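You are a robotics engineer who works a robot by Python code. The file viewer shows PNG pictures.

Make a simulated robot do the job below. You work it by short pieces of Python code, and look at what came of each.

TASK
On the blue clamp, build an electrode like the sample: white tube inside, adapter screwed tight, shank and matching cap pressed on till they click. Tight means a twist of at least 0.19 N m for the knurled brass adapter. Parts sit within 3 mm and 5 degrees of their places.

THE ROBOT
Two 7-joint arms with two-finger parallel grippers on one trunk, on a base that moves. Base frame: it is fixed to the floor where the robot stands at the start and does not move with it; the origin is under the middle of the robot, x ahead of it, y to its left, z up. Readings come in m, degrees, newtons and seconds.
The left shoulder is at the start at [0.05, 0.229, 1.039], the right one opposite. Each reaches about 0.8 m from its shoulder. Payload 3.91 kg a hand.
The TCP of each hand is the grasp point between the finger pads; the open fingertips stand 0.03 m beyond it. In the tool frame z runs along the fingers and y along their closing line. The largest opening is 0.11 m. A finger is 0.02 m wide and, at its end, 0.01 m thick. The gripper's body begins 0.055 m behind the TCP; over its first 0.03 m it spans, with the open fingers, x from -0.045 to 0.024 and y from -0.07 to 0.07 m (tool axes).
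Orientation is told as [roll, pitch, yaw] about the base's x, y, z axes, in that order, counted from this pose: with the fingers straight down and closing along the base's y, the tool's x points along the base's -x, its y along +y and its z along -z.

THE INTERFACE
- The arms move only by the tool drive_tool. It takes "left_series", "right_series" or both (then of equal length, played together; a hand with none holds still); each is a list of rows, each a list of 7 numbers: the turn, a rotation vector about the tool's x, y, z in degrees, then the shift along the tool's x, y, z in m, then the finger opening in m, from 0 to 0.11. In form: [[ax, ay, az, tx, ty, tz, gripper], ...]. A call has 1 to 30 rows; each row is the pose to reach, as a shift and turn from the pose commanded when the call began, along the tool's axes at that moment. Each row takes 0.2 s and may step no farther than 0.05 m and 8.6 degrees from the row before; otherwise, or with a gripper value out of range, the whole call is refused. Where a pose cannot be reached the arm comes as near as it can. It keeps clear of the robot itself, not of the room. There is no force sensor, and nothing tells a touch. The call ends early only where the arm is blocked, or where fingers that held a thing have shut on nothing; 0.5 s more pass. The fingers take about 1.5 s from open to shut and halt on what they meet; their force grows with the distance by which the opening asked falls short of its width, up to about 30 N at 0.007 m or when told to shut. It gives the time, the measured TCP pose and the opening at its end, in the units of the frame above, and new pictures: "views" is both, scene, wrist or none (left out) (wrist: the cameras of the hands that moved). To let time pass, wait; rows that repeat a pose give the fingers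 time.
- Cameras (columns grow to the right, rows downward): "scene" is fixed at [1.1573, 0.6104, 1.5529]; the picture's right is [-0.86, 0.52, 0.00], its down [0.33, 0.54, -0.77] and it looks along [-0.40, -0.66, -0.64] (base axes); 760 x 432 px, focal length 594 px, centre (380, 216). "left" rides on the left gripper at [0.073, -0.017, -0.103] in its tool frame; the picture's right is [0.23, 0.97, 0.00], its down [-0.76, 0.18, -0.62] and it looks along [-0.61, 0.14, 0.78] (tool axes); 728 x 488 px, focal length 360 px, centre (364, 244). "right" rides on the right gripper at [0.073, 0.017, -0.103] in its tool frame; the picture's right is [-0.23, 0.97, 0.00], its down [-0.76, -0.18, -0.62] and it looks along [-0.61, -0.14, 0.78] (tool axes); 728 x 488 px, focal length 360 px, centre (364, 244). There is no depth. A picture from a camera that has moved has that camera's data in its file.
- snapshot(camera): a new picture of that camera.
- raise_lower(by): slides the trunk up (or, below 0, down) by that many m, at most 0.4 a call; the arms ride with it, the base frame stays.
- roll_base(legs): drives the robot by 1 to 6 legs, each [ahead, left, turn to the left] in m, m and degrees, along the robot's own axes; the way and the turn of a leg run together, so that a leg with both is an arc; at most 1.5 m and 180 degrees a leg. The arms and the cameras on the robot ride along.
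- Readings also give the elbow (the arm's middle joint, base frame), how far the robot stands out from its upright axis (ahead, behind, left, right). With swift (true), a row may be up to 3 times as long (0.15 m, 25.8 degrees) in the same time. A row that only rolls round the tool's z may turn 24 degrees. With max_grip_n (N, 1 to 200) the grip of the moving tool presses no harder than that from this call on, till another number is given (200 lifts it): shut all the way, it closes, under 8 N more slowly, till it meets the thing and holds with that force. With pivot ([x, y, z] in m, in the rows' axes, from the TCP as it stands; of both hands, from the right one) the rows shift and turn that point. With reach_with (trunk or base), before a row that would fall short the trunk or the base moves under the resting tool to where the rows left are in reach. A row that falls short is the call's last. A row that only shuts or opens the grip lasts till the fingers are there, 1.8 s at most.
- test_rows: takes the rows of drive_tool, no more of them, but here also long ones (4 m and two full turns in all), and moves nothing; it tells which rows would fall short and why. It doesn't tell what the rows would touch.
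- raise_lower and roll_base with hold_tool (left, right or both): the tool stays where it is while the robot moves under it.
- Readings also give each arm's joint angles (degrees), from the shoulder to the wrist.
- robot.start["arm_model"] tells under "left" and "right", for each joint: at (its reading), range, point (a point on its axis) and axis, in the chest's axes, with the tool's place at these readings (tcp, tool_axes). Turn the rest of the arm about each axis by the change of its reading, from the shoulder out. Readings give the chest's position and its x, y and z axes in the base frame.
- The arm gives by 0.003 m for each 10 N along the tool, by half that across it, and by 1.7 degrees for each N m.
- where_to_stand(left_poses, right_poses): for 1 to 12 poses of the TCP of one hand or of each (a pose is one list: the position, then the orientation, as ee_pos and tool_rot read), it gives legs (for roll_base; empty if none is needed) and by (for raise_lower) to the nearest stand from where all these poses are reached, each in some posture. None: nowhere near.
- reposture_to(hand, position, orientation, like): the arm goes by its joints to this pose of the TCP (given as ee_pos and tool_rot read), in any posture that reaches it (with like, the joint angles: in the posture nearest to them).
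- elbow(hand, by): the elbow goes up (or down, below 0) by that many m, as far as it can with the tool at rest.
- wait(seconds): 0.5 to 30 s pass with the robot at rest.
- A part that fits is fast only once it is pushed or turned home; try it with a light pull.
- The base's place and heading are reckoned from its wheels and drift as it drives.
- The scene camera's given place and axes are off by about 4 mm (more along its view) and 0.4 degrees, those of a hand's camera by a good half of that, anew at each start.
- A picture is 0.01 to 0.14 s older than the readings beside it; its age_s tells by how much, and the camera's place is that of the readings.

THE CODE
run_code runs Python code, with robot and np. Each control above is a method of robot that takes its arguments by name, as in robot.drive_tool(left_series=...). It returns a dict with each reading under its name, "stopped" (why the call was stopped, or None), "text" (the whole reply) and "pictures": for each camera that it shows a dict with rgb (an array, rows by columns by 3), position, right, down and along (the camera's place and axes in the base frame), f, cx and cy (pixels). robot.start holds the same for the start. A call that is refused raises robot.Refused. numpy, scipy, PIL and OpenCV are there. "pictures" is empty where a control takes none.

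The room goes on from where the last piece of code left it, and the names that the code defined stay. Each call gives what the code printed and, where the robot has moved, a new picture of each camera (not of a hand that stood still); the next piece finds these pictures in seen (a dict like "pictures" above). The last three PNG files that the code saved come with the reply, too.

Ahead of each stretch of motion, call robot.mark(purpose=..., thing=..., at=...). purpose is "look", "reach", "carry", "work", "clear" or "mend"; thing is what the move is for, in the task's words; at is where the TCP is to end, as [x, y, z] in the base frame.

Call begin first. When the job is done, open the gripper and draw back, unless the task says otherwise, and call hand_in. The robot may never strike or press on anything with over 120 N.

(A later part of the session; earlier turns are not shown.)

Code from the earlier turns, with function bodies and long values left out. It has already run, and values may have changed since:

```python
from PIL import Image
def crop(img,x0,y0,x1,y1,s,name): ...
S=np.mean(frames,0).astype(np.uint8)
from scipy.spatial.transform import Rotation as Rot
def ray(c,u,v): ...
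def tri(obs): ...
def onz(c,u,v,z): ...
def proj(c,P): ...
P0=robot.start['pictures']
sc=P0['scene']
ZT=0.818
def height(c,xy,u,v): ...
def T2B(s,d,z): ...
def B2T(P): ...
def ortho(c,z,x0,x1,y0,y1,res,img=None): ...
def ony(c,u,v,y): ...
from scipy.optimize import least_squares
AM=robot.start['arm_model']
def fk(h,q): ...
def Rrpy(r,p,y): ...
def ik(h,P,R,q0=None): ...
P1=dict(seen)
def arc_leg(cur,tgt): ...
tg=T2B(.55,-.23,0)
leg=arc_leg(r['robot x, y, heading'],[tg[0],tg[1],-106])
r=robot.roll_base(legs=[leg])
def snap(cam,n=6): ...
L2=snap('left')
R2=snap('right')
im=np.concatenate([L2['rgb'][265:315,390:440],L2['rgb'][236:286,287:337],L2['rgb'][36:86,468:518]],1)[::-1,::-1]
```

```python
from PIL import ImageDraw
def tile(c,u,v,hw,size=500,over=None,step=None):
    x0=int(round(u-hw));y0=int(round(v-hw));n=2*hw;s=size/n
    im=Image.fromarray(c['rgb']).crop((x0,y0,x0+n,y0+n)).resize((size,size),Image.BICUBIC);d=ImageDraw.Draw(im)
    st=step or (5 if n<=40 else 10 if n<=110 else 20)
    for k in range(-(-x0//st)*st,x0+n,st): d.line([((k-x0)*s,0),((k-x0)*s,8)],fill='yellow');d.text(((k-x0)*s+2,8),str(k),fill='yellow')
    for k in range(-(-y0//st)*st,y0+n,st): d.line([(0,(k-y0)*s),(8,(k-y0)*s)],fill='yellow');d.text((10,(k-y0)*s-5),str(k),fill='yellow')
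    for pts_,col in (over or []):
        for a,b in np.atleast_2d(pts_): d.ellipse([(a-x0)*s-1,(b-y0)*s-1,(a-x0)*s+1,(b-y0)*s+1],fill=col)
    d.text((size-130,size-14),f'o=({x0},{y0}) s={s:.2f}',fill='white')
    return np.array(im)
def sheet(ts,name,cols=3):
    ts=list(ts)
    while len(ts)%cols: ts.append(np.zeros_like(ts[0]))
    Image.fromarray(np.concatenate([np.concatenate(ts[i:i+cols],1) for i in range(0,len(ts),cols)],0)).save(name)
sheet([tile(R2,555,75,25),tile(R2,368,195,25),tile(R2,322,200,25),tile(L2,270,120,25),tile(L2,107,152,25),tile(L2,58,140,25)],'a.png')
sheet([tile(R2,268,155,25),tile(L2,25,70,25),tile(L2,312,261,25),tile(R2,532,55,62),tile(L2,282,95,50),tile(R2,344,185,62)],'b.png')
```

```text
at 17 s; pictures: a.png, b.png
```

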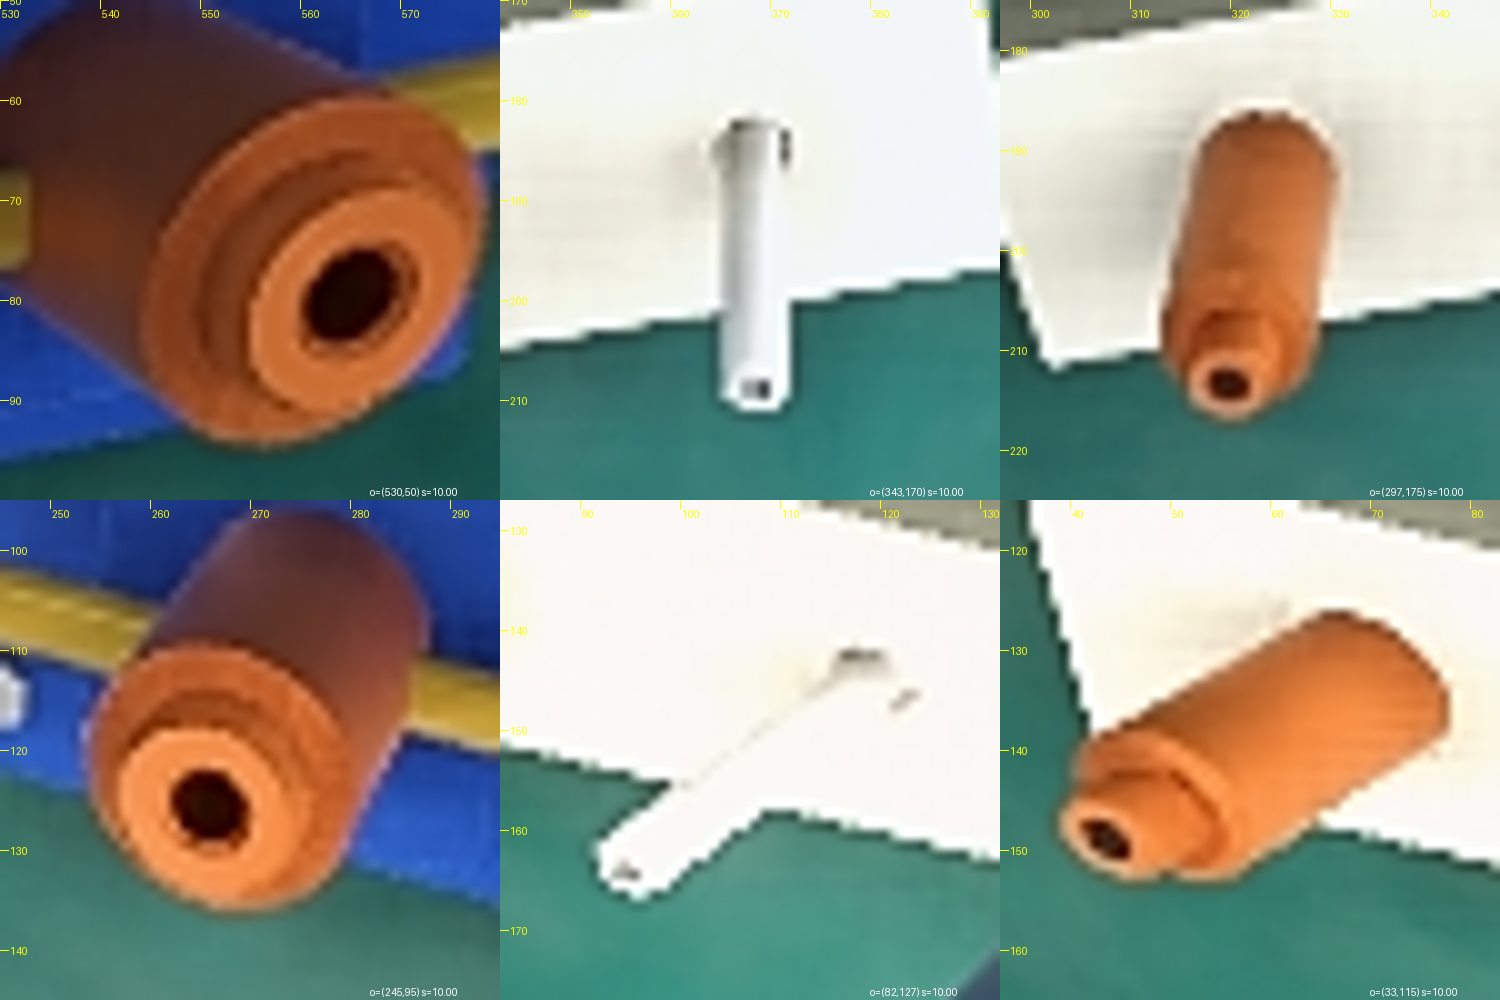

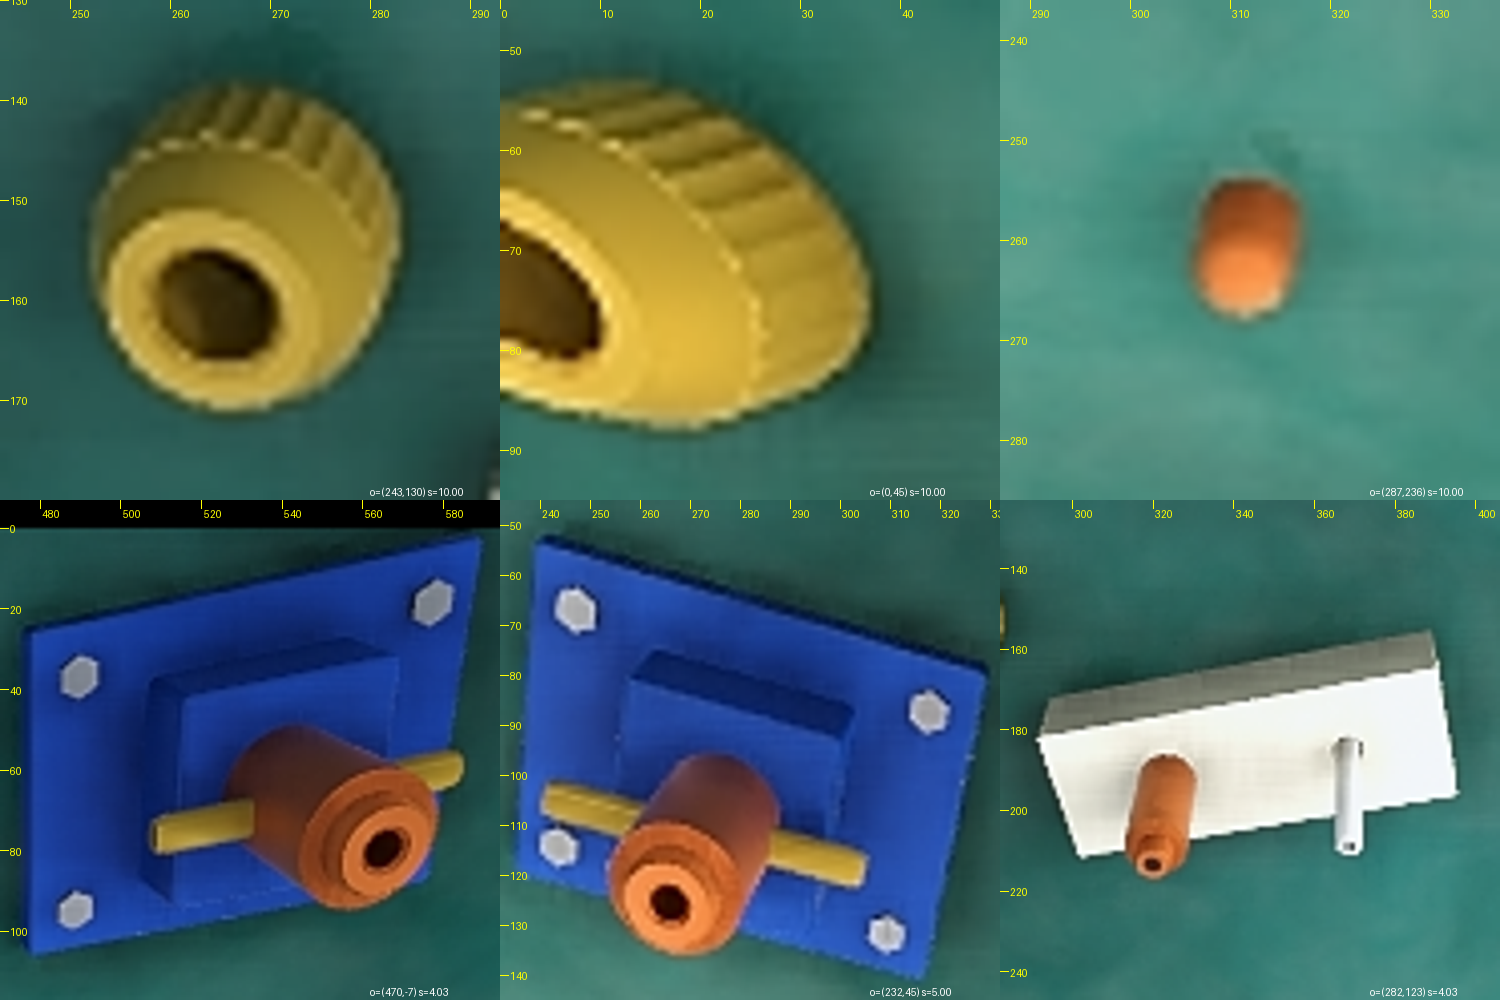

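```python
F2=dict(hold=((566.2,79.8),(266.3,125.8)),tube=((368.5,208.7),(94.8,164.0)),shank=((319.9,213.3),(43.4,148.8)),tubeb=((368.1,185.0),(119.3,145.4)),
 b1=((470+81/4.03,-7+178/4.03),(232+76/5,45+111/5)),b2=((470+434/4.03,-7+104/4.03),(232+430/5,45+213/5)),b3=((470+77/4.03,-7+412/4.03),(232+58/5,45+347/5)))
for k,(a,b) in F2.items():
    P,e=tri([(R2,*a),(L2,*b)]);print(k,P,B2T(P),round(e[0]*1000,2))
print('adapter',onz(R2,264.2,160.3,.849))
print('dome',onz(L2,311.8,260.6,.828),B2T(onz(L2,311.8,260.6,.828)))
print('slant',B2T(onz(L2,493,61,.828)))
sb=onz(L2,406.5,238.5,.863);print('sample',sb,B2T(sb))
for n,u,v,rr in [('adapter bottom',410,240.3,.017),('knurl top',410.5,248.5,.017),('shank bottom',411.5,258,.0095),('shank top',414.5,279.5,.0095),('edge',416,296,0)]:
    o,d=ray(L2,u,v+12 if False else v);dd=d[:2]/np.linalg.norm(d[:2])
    print(n,height(L2,sb[:2]-dd*rr,u,v))
```

```text
hold [1.1303 0.0155 0.928 ] [0.5592 0.2101 0.928 ] 0.97
tube [ 0.8953 -0.0246  0.9218] [0.3464 0.3175 0.9218] 0.82
shank [ 0.839  -0.0022  0.9196] [0.2859 0.3126 0.9196] 1.18
tubeb [ 0.8949 -0.0252  0.8619] [0.3462 0.3182 0.8619] 1.06
b1 [1.0954 0.0605 0.8369] [0.5126 0.1773 0.8369] 2.06
b2 [1.1845 0.0298 0.8329] [0.6068 0.1804 0.8329] 1.56
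b3 [1.0757 0.0012 0.8397] [0.5112 0.2398 0.8397] 1.68
adapter [0.7884 0.0668 0.849 ]
dome [ 1.1306 -0.284   0.828 ] [0.6475 0.4962 0.828 ]
slant [0.8251 0.0908 0.828 ]
sample [ 1.3078 -0.2124  0.863 ] [0.7959 0.3757 0.863 ]
adapter bottom [ 1.3106 -0.1948  0.8908]
knurl top [ 1.3093 -0.195   0.9115]
shank bottom [ 1.3097 -0.2025  0.9257]
shank top [ 1.3091 -0.2026  0.9734]
edge [ 1.309  -0.2122  0.997 ]
at 17 s; pictures: none, as the robot has not moved
```

```python
from scipy.ndimage import map_coordinates,gaussian_filter1d
def samp(img,uv,order=1):
    return np.stack([map_coordinates(img[...,k].astype(float),[uv[...,1]-.5,uv[...,0]-.5],order=order,mode='nearest') for k in range(3)],-1)
def edge_pts(img,a,b,n=30,w=5):
    a=np.array(a,float);b=np.array(b,float);t=(b-a)/np.linalg.norm(b-a);nn=np.array([-t[1],t[0]]);out=[]
    ss=np.arange(-w,w+.01,.1)
    for k in np.linspace(0,1,n):
        p_=a+(b-a)*k;g=p_+ss[:,None,None]*nn+np.arange(-3,3.1,1)[None,:,None]*t
        pr=samp(img,g).mean(1);gr=np.linalg.norm(gaussian_filter1d(pr,7,axis=0,order=1),axis=1);out.append(p_+ss[gr.argmax()]*nn)
    return np.array(out)
def straight(P):
    m=P.mean(0);u,s,vt=np.linalg.svd(P-m);return (P-m)@vt[1]
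lines={'left':[(P0['left'],[((5,109),(90,144)),((225,203),(455,305))]),(L2,[((170,268),(505,323))]),(P1['left'],[((232,100),(271,280))]),(L2,[((510,3),(700,72))])],
 'right':[(P1['right'],[((95,265),(215,203)),((260,180),(445,85))]),(R2,[((24,5),(178,242))]),(R2,[((235,310),(545,259))]),(P0['right'],[((280,179),(495,190)),((610,197),(722,203))])]}
LP={}
for h in lines:
    LP[h]=[]
    for c,segs in lines[h]:
        P=np.concatenate([edge_pts(c['rgb'],a,b,10,4) for a,b in segs]);LP[h].append(P);print(h,straight(P).round(1))
```

```text
left [-0.  -0.   0.  -0.1  0.  -0.  -0.  -0.   0.   0.   0.   0.1  0.1  0.1  0.2  0.2 -0.5 -0.4  0.1  0.3]
left [-0.1 -0.1 -0.1  0.   0.1  0.   0.   0.1  0.1 -0.3]
left [ 0.1 -0.1  0.  -0.  -0.   0.1 -0.  -0.2  0.1  0. ]
left [ 0.  -0.  -0.   0.   0.   0.1 -0.  -0.1  0.  -0. ]
right [-0.3 -0.2 -0.2  0.1  0.1  0.2  0.4  0.4 -1.7  0.6  1.1  3.  -1.2 -1.2 -1.  -0.8 -0.8 -0.7  2.6 -0.4]
right [ 0.1 -0.1 -0.1  0.   0.1  0.1  0.  -0.1 -0.1  0.1]
right [-0.2 -0.2 -0.2 -0.2  1.1 -0.1 -0.2 -0.1 -0.2 -0.1]
right [-0.3 -0.4 -0.1 -0.   0.1  0.3  0.2  0.5  0.7  0.5 -1.6 -1.3 -1.   0.9  0.7 -0.9  1.4 -1.  -0.6  1.8]
at 17 s; pictures: none, as the robot has not moved
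```

```python
from scipy.spatial.transform import Slerp
LAST=r
CMD={h:dict(P=np.array(r[h+'_ee_pos']),R=Rrpy(0,0,-106.1),g=0.11) for h in('left','right')}
CAMT={'left':np.array([.073,-.017,-.103]),'right':np.array([.073,.017,-.103])}
for h,c in(('left',L2),('right',R2)):
    Pc=c['position']-CMD[h]['R']@CAMT[h];Pk=np.array(r['chest position'])+np.array(r['chest axes']).T@np.array(AM[h]['tcp'])
    print(h,CMD[h]['P'],Pc,Pk);CMD[h]['P']=(CMD[h]['P']+Pc+Pk)/3
LOG=[]
def row(h,P,R,g):
    c=CMD[h];return [float(x) for x in np.r_[np.degrees(Rot.from_matrix(c['R'].T@R).as_rotvec()),c['R'].T@(np.array(P)-c['P']),g]]
def ease(t): return .5-.5*np.cos(np.pi*t)
def seg(a,b,n,via=None,lin=False):
    out=[];rv=Rot.from_matrix(a[1].T@b[1]).as_rotvec()
    for i in range(1,n+1):
        t=i/n if lin else ease(i/n)
        cp=[np.array(a[0],float)]+[np.array(v,float) for v in (via or [])]+[np.array(b[0],float)]
        while len(cp)>1: cp=[p_*(1-t)+q_*t for p_,q_ in zip(cp[:-1],cp[1:])]
        out.append((cp[0],a[1]@Rot.from_rotvec(rv*t).as_matrix(),a[2]+(b[2]-a[2])*t))
    return out
def cur(h): return (CMD[h]['P'].copy(),CMD[h]['R'].copy(),CMD[h]['g'])
def to(h,P=None,R=None,g=None,n=5,via=None,lin=False,gnow=True):
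    a=cur(h);b=(a[0] if P is None else np.array(P,float),a[1] if R is None else R,a[2] if g is None else g)
    if gnow: a=(a[0],a[1],b[2])
    return seg(a,b,n,via,lin)
def series(left=None,right=None):
    d={h:list(s) for h,s in(('left',left),('right',right)) if s}
    n=max(len(s) for s in d.values())
    for h in d: d[h]+= [d[h][-1]]*(n-len(d[h]))
    return d,{h+'_series':[row(h,*x) for x in d[h]] for h in d}
def test(left=None,right=None):
    d,kw=series(left,right)
    for k,v in kw.items():
        a=np.vstack([np.zeros(7),v]);print(k,'max step',np.linalg.norm(np.diff(a[:,3:6],axis=0),axis=1).max().round(4),np.linalg.norm(np.diff(a[:,:3],axis=0),axis=1).max().round(1))
    print(robot.test_rows(**kw)['text'])
def report(r,hs):
    for h in hs:
        Rm=Rrpy(*r[h+'_tool_rot'])
        print(h,'cmd',CMD[h]['P'],'err mm',((np.array(r[h+'_ee_pos'])-CMD[h]['P'])*1000).round(1),'rot',r[h+'_tool_rot'],'roterr',np.degrees(Rot.from_matrix(Rm@CMD[h]['R'].T).as_rotvec()).round(2),'w',r[h+'_width'],'q',r[h+'_joint angles'])
    print('t',r['time'],'stopped',r['stopped'],'chest',r['chest position'],{k:v for k,v in r.items() if k not in robot.start and k!='pictures'})
def go(left=None,right=None,**kw2):
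    global LAST
    d,kw=series(left,right);r=robot.drive_tool(**kw,**kw2);LAST=r
    for h in d: CMD[h]=dict(P=np.array(d[h][-1][0]),R=d[h][-1][1],g=d[h][-1][2])
    LOG.append(({h:cur(h) for h in CMD},{k:v for k,v in r.items() if k!='pictures'},list(d)));report(r,d);return r
def shot(cam,n=6):
    c=snap(cam,n)
    if cam in CMD: c['cmd']=cur(cam);c['h']=cam;c['rd']={k:v for k,v in LAST.items() if k!='pictures'}
    return c
for h,c in(('left',L2),('right',R2)): c['cmd']=cur(h);c['h']=h;c['rd']=r
YAW=-106.1
for tilt in(25,30,35):
    Rg=Rrpy(0,-tilt,YAW);G=np.array([1.131,-.284,.828])-Rg@[0,0,.022];print(tilt,Rg[:,2]);test(left=to('left',G,Rg,.04,20))
print(T2B(.66,.34,1.12))
test(left=to('left',T2B(.655,.34,1.12),Rrpy(0,-15,YAW),.045,11),right=to('right',[.894,-.026,.975],None,.04,11))
```

```text
left [1.2502 0.0927 1.247 ] [1.2513 0.0921 1.2483] [1.2506 0.094  1.2459]
right [0.9728 0.123  1.1915] [0.9707 0.1223 1.1891] [0.9727 0.1234 1.1899]
25 [-0.1172 -0.406  -0.9063]
left_series max step 0.0434 2.0
left hand would fall short: row 18, 19, 20 (row 18: the arm is stretched; short by 0.006 m and 0.0 degrees; the last pose is in reach with the trunk moved by -0.1 m; with reach_with the robot looks for a place from which the rows are in reach)
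30 [-0.1387 -0.4804 -0.866 ]
left_series max step 0.0434 2.3
every row is in reach
35 [-0.1591 -0.5511 -0.8192]
left_series max step 0.0434 2.7
every row is in reach
[ 1.1884 -0.1383  1.12  ]
left_series max step 0.0386 2.1
right_series max step 0.0389 0.0
every row is in reach
at 17 s; pictures: scene
```

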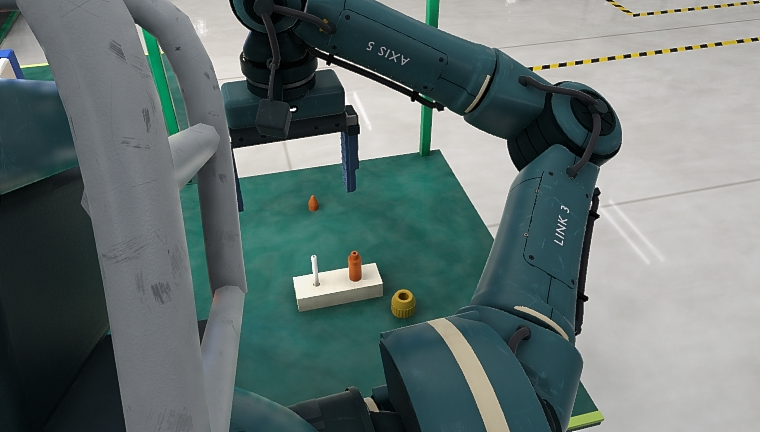

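```python
S2=snap('scene')
robot.mark(purpose='reach',thing='white tube',at=[0.894,-0.026,0.925])
r=go(left=to('left',T2B(.65,.34,1.12),Rrpy(0,-15,YAW),.045,11),right=to('right',[.894,-.026,.98],None,.04,11,via=[[.91,.005,1.06]]))
L3=shot('left');R3=shot('right');S3=shot('scene')
u,v=proj(L3,[1.308,-.212,.95]);Image.fromarray(tile(L3,u,v,70,980)[::-1,::-1]).save('a.png')
```

```text
left cmd [ 1.1789 -0.1354  1.12  ] err mm [-2.2 -0.4 -1.7] rot [0.1, -14.8, -106.2] roterr [ 0.17 -0.15 -0.07] w 0.0447 q [107.8, 22.6, -95.5, 75.4, 93.9, -86.6, 52.4]
right cmd [ 0.894 -0.026  0.98 ] err mm [ 1.  -0.1  0.5] rot [-0.1, 0.1, -106.1] roterr [0.12 0.07 0.  ] w 0.0405 q [89.9, 34.6, -91.5, 78.0, -89.7, 88.6, -136.7]
t 19.5 stopped None chest [1.2362, 0.4457, 1.1783] {"left joints allow a turn about the tool's z of": [220.0, -120.0], "right joints allow a turn about the tool's z of": [310.0, -30.0]}
at 19 s; pictures: scene, right, left, a.png
```

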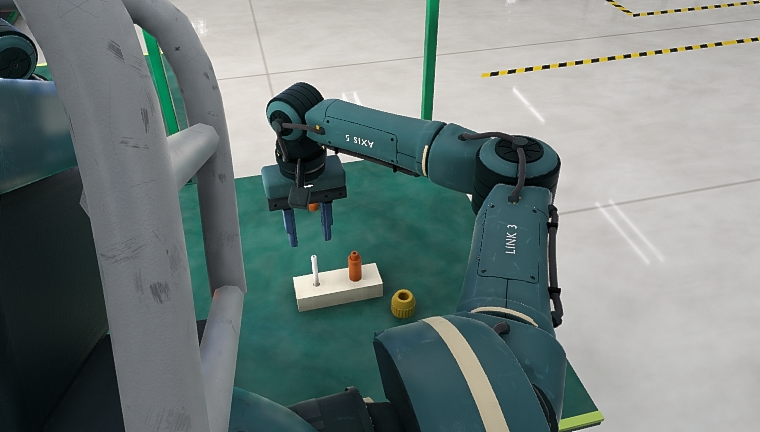

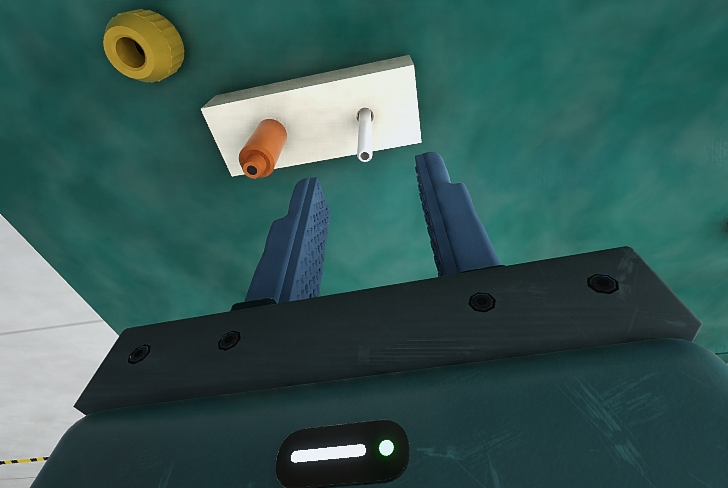

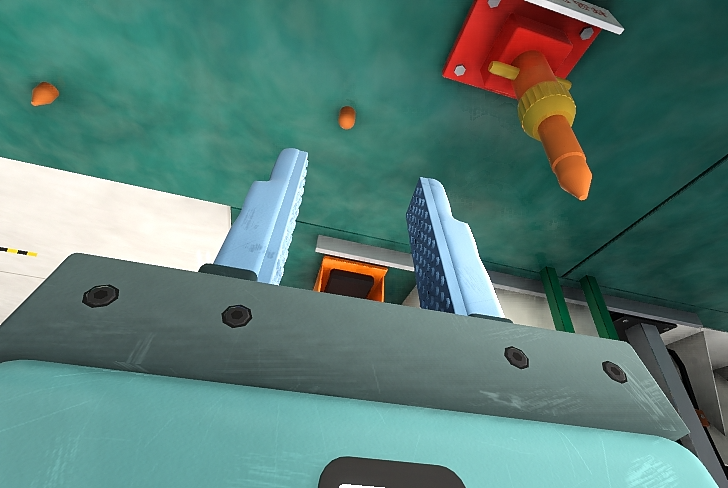

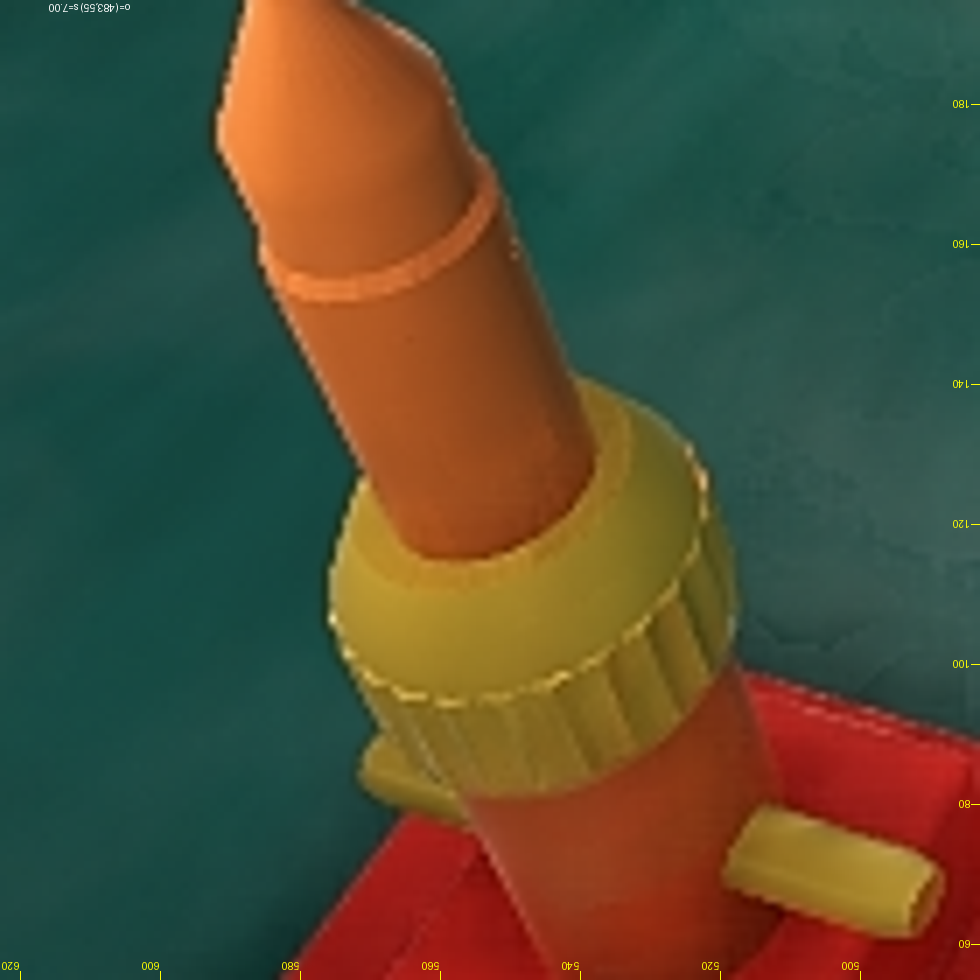

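```python
sheet([tile(R3,365,152,15),tile(R3,365,117,15),tile(R3,255,164,20),tile(R3,135,50,35),tile(L3,45,95,20),tile(L3,580,190,15)],'a.png')
sheet([tile(R3,208,101,15),tile(R3,410,60,15),tile(R3,420,142,15),tile(R3,233,175,15),tile(L3,460,70,15),tile(L3,586,33,15)],'b.png')
sc=dict(sc);sc['rgb']=S
sheet([tile(sc,314,270,20),tile(sc,355,265,20),tile(sc,403,303,20),tile(sc,313,203,15),tile(sc,169,338,15),tile(R2,372,285,15)],'c.png')
```

```text
at 19 s; pictures: a.png, b.png, c.png
```

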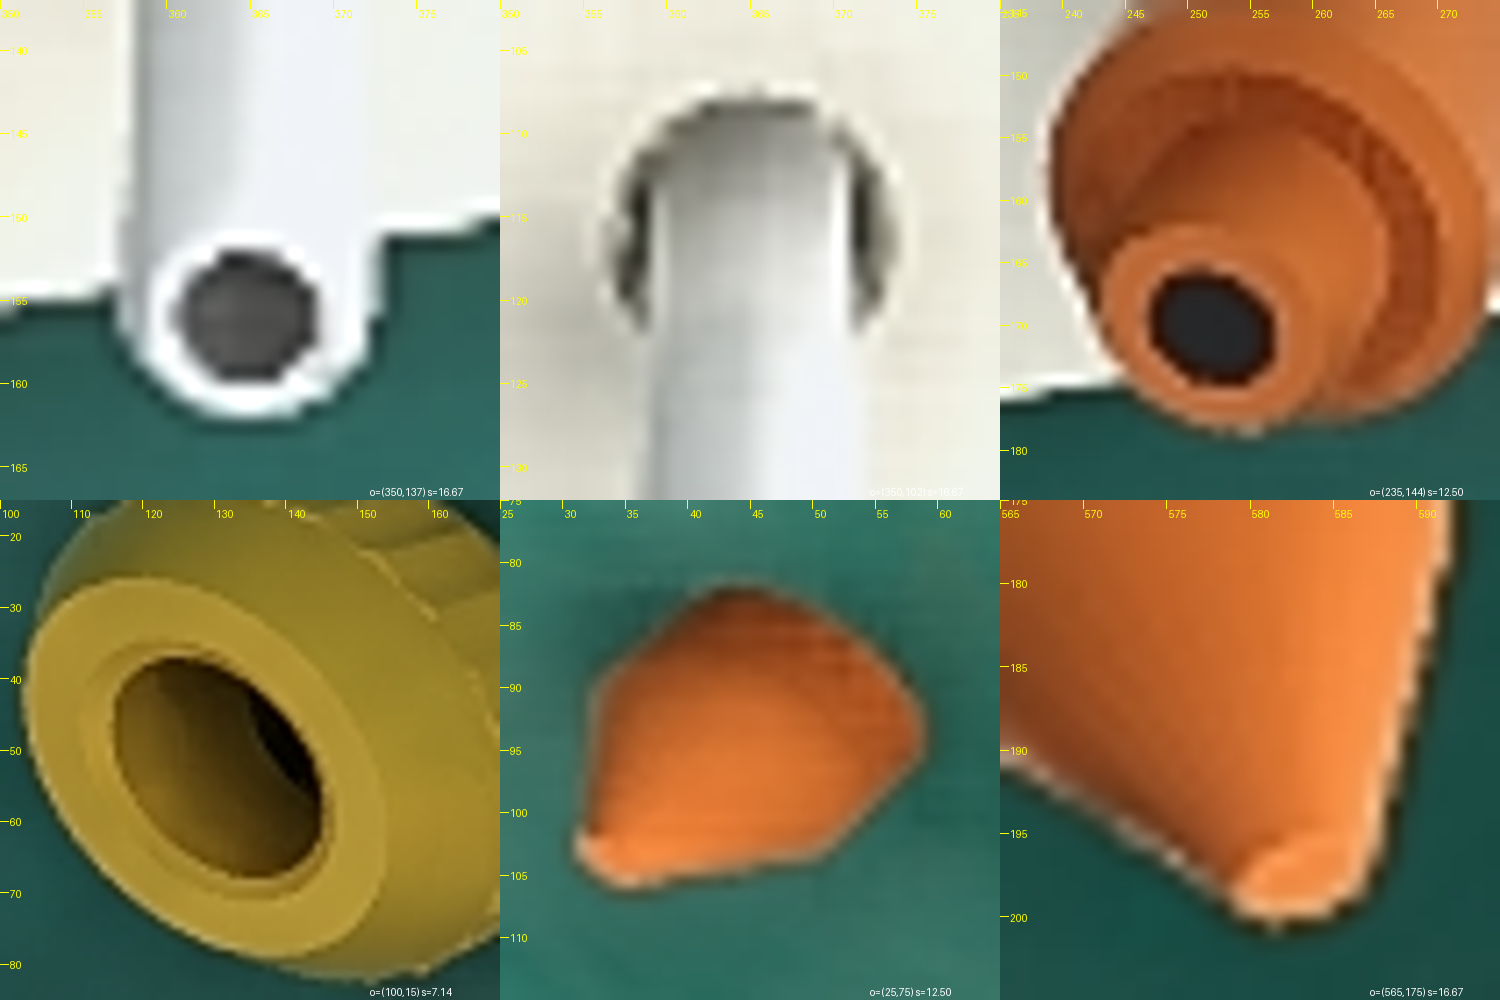

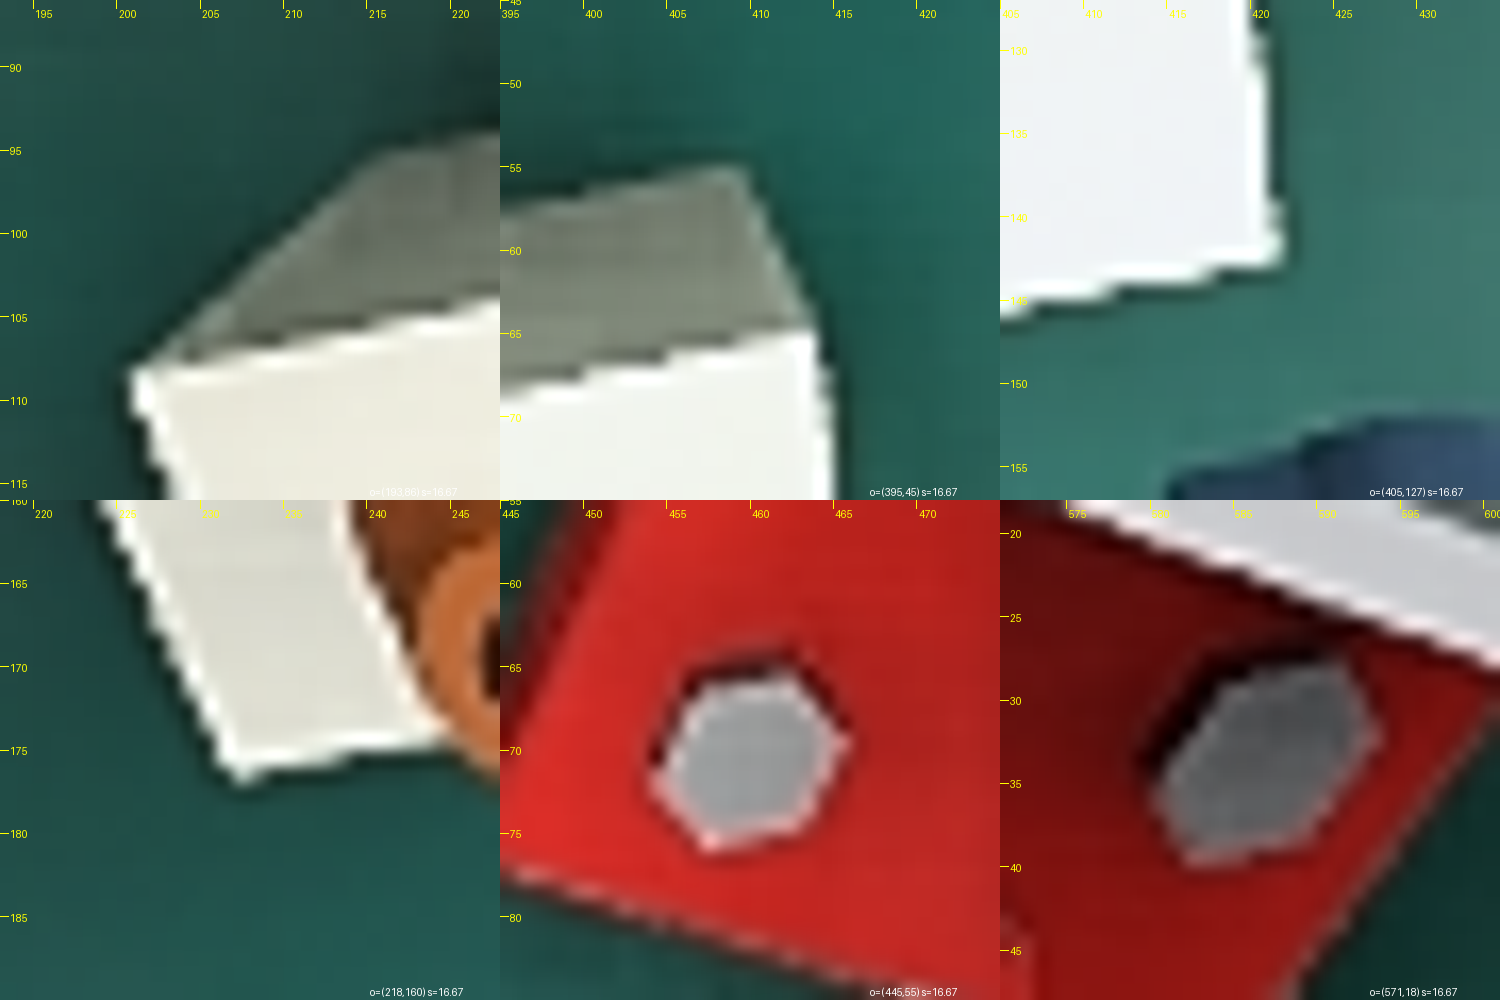

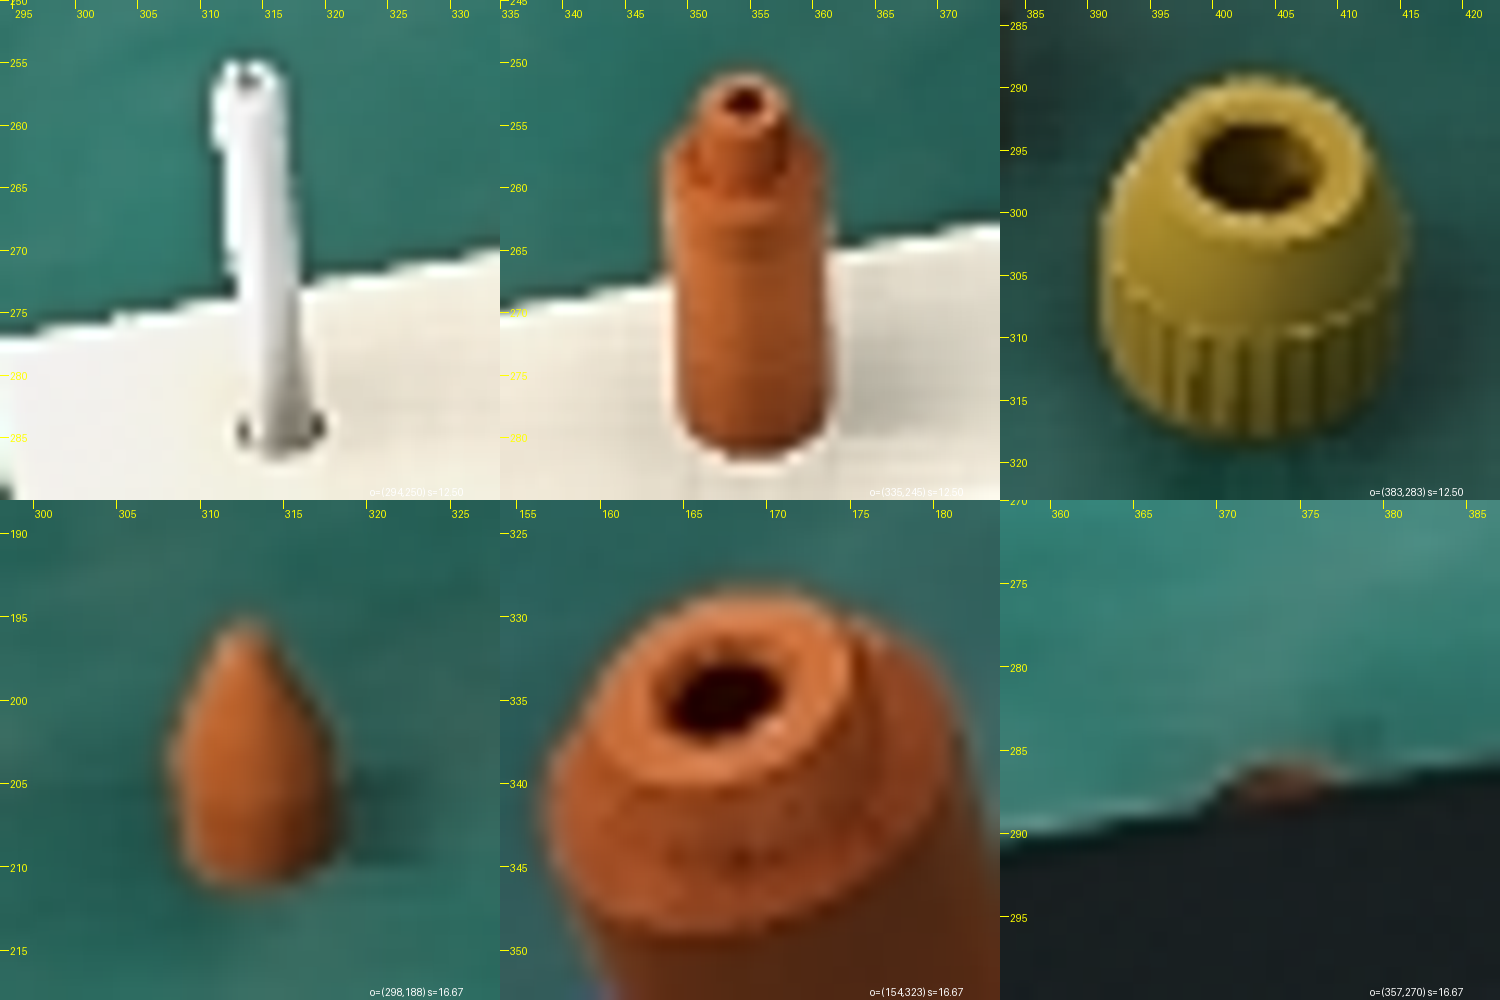

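```python
def bright(c,gm=.6):
    c=dict(c);c['rgb']=(255*(c['rgb']/255.)**gm).astype(np.uint8);return c
bR3=bright(R3);bL3=bright(L3,.9);bR2=bright(R2);bL2=bright(L2,.8)
sheet([tile(bR3,u,v,19,380) for u,v in[(139,354),(229,340),(482,301),(602,284)]]+[tile(bL3,u,v,19,380) for u,v in[(100,296),(236,315),(516,357),(615,372)]]+[tile(bR3,127,330,19,380),tile(bR3,628,248,19,380),tile(bL3,72,255,19,380),tile(bL3,625,340,19,380)],'a.png',4)
sheet([tile(bR2,240,212,25),tile(bR2,520,152,25),tile(bR3,310,195,25),tile(bR3,430,170,25),tile(bL2,205,148,25),tile(bL2,495,212,25),tile(bL3,292,167,25),tile(bL3,426,196,25)],'b.png',4)
```

```text
at 19 s; pictures: a.png, b.png
```

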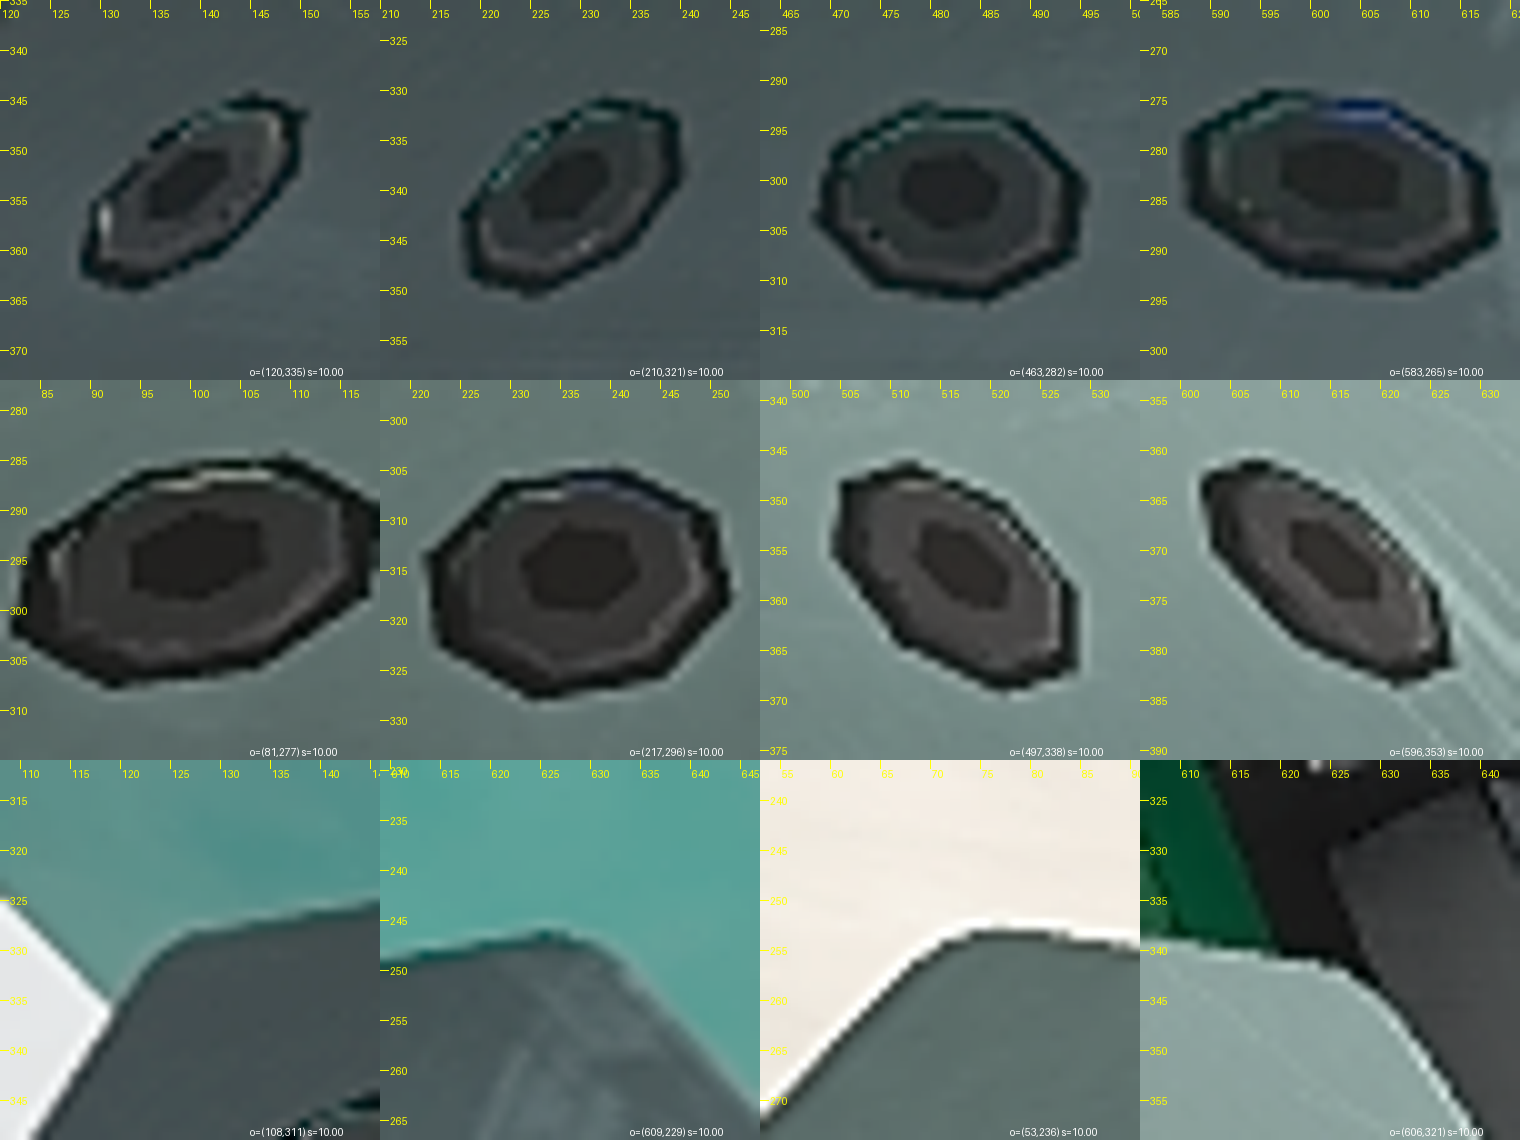

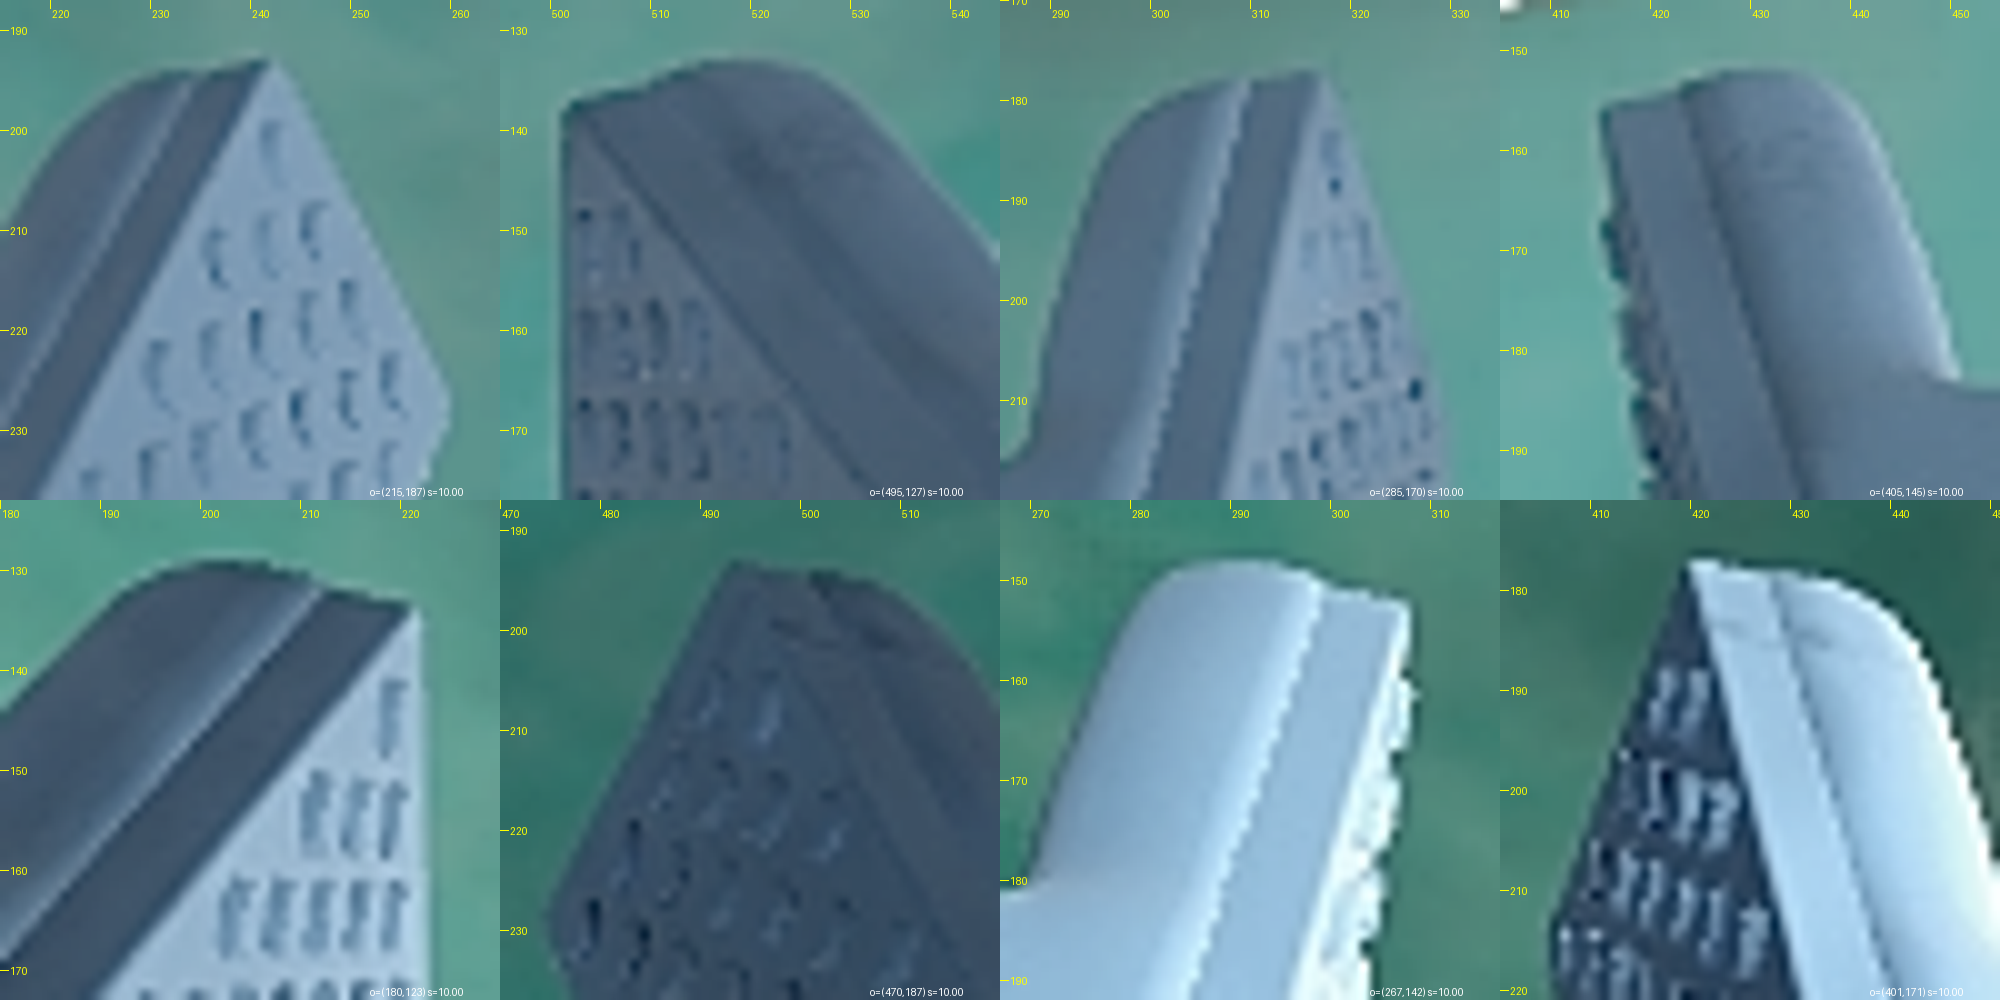

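```python
def nomR(h):
    p_=CAMT[h];a=-p_/np.linalg.norm(p_);rt=np.array([-p_[1],p_[0],0]);rt/=np.linalg.norm(rt);return np.stack([rt,np.cross(a,rt),a],1)
NOM={}
for h,cs in(('left',[(P0['left'],Rrpy(0,0,0)),(L2,L2['cmd'][1]),(L3,L3['cmd'][1])]),('right',[(P0['right'],Rrpy(0,0,0)),(R2,R2['cmd'][1]),(R3,R3['cmd'][1])])):
    Ms=[R.T@np.stack([c['right'],c['down'],c['along']],1) for c,R in cs]
    print(h,[np.degrees(Rot.from_matrix(M@nomR(h).T).as_rotvec()).round(2) for M in Ms]);NOM[h]=Rot.from_matrix(Ms).mean().as_matrix()
GO={'right':dict(pad=[(.11,-1,1,242.2,192.7),(.11,-1,-1,260.3,227.8),(.11,1,1,501.2,137.3),(.04,-1,1,317.3,176.8),(.04,-1,-1,330.3,213.5),(.04,1,1,414.7,155.5)],scr=[(138.9,353.3),(228.9,339.4),(482.0,301.0),(603.0,282.4)]),
    'left':dict(pad=[(.11,-1,1,221.8,133.3),(.11,1,1,493.0,192.9),(.11,1,-1,474.2,228.5),(.045,-1,1,307.9,152.2),(.045,1,1,419.5,176.9),(.045,1,-1,405.6,214.3)],scr=[(100.6,294.5),(237.0,314.8),(517.2,356.6),(615.4,371.0)])}
def mkcam(P,M,f=360.3,cx=364.,cy=244.): return dict(position=P,right=M[:,0],down=M[:,1],along=M[:,2],f=f,cx=cx,cy=cy)
def rv(x): return Rot.from_rotvec(np.radians(x)).as_matrix()
def mount(h,m): return CAMT[h]+m[:3]/1000,rv(m[3:6])@NOM[h]
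def grip_res(mL,mR,g):
    res=[]
    for h,m,dg in(('left',mL,g[7]),('right',mR,g[8])):
        c=mkcam(*mount(h,m))
        for w,sy,sx,u,v in GO[h]['pad']:
            res+=list((proj(c,[sx*(.01+g[0]/1e3),sy*(w/2+g[1]/1e3+(dg/2e3 if w<.1 else 0)),.03+g[2]/1e3])-[u,v])/(.3 if sx>0 else .6))
        for y,uv in zip([-g[3],-g[4],g[4],g[3]],GO[h]['scr']): res+=list((proj(c,np.array([g[5],y,g[6]])/1e3)-uv)/.2)
        res+=list(m[:3]/2.2)+list(m[3:]/.25)
    return res+[g[0]/.5,g[1]/.5,g[2]/.5,g[7]/.3,g[8]/.3]
g0=np.array([0,0,0,48,24,24,-62,0,0.])
s=least_squares(lambda x:grip_res(x[:6],x[6:12],x[12:]),np.r_[np.zeros(12),g0]);sd=np.sqrt(np.diag(np.linalg.inv(s.jac.T@s.jac)))
print(s.x[:6],s.x[6:12],s.x[12:],sd,s.fun.round(1),sep='\n');GX=s.x
```

```text
left [array([-0.61, -2.44,  0.06]), array([-0.52, -2.38,  0.  ]), array([-0.49, -2.21,  0.19])]
right [array([ 0.68, -2.46,  0.06]), array([ 0.6 , -2.53, -0.15]), array([ 0.72, -2.3 ,  0.03])]
[-0.1254  1.436   1.0032 -0.0709 -0.1606 -0.3769]
[ 3.1511 -1.6053 -5.3849 -0.0524  0.1756  0.1265]
[ -0.3674   0.5828   0.2263  45.7642  25.1097  23.5639 -63.2397  -0.2309   0.5802]
[0.4773 0.1667 0.6593 0.0434 0.1694 0.0531 0.4982 0.1737 0.6754 0.046  0.1695 0.0547 0.0885 0.1782 0.4784 0.2808 0.1581 0.3994 0.5969 0.2153 0.2234]
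[-0.1  0.5  0.5 -0.3 -0.2  0.3 -0.2  0.2  0.6 -0.6 -0.2  0.9 -0.2  0.   0.1  0.   0.2 -0.6 -0.3  0.4 -0.1  0.7  0.5 -0.3 -0.6 -1.5  0.5  0.2 -0.6 -0.8  0.4
 -0.5  0.6 -0.6  0.  -0.3 -0.7  1.  -0.5 -0.1  0.4  0.6  0.2 -0.5 -0.3  0.2  1.4 -0.7 -2.4 -0.2  0.7  0.5 -0.7  1.2  0.5 -0.8  1.9]
at 19 s; pictures: none, as the robot has not moved
```

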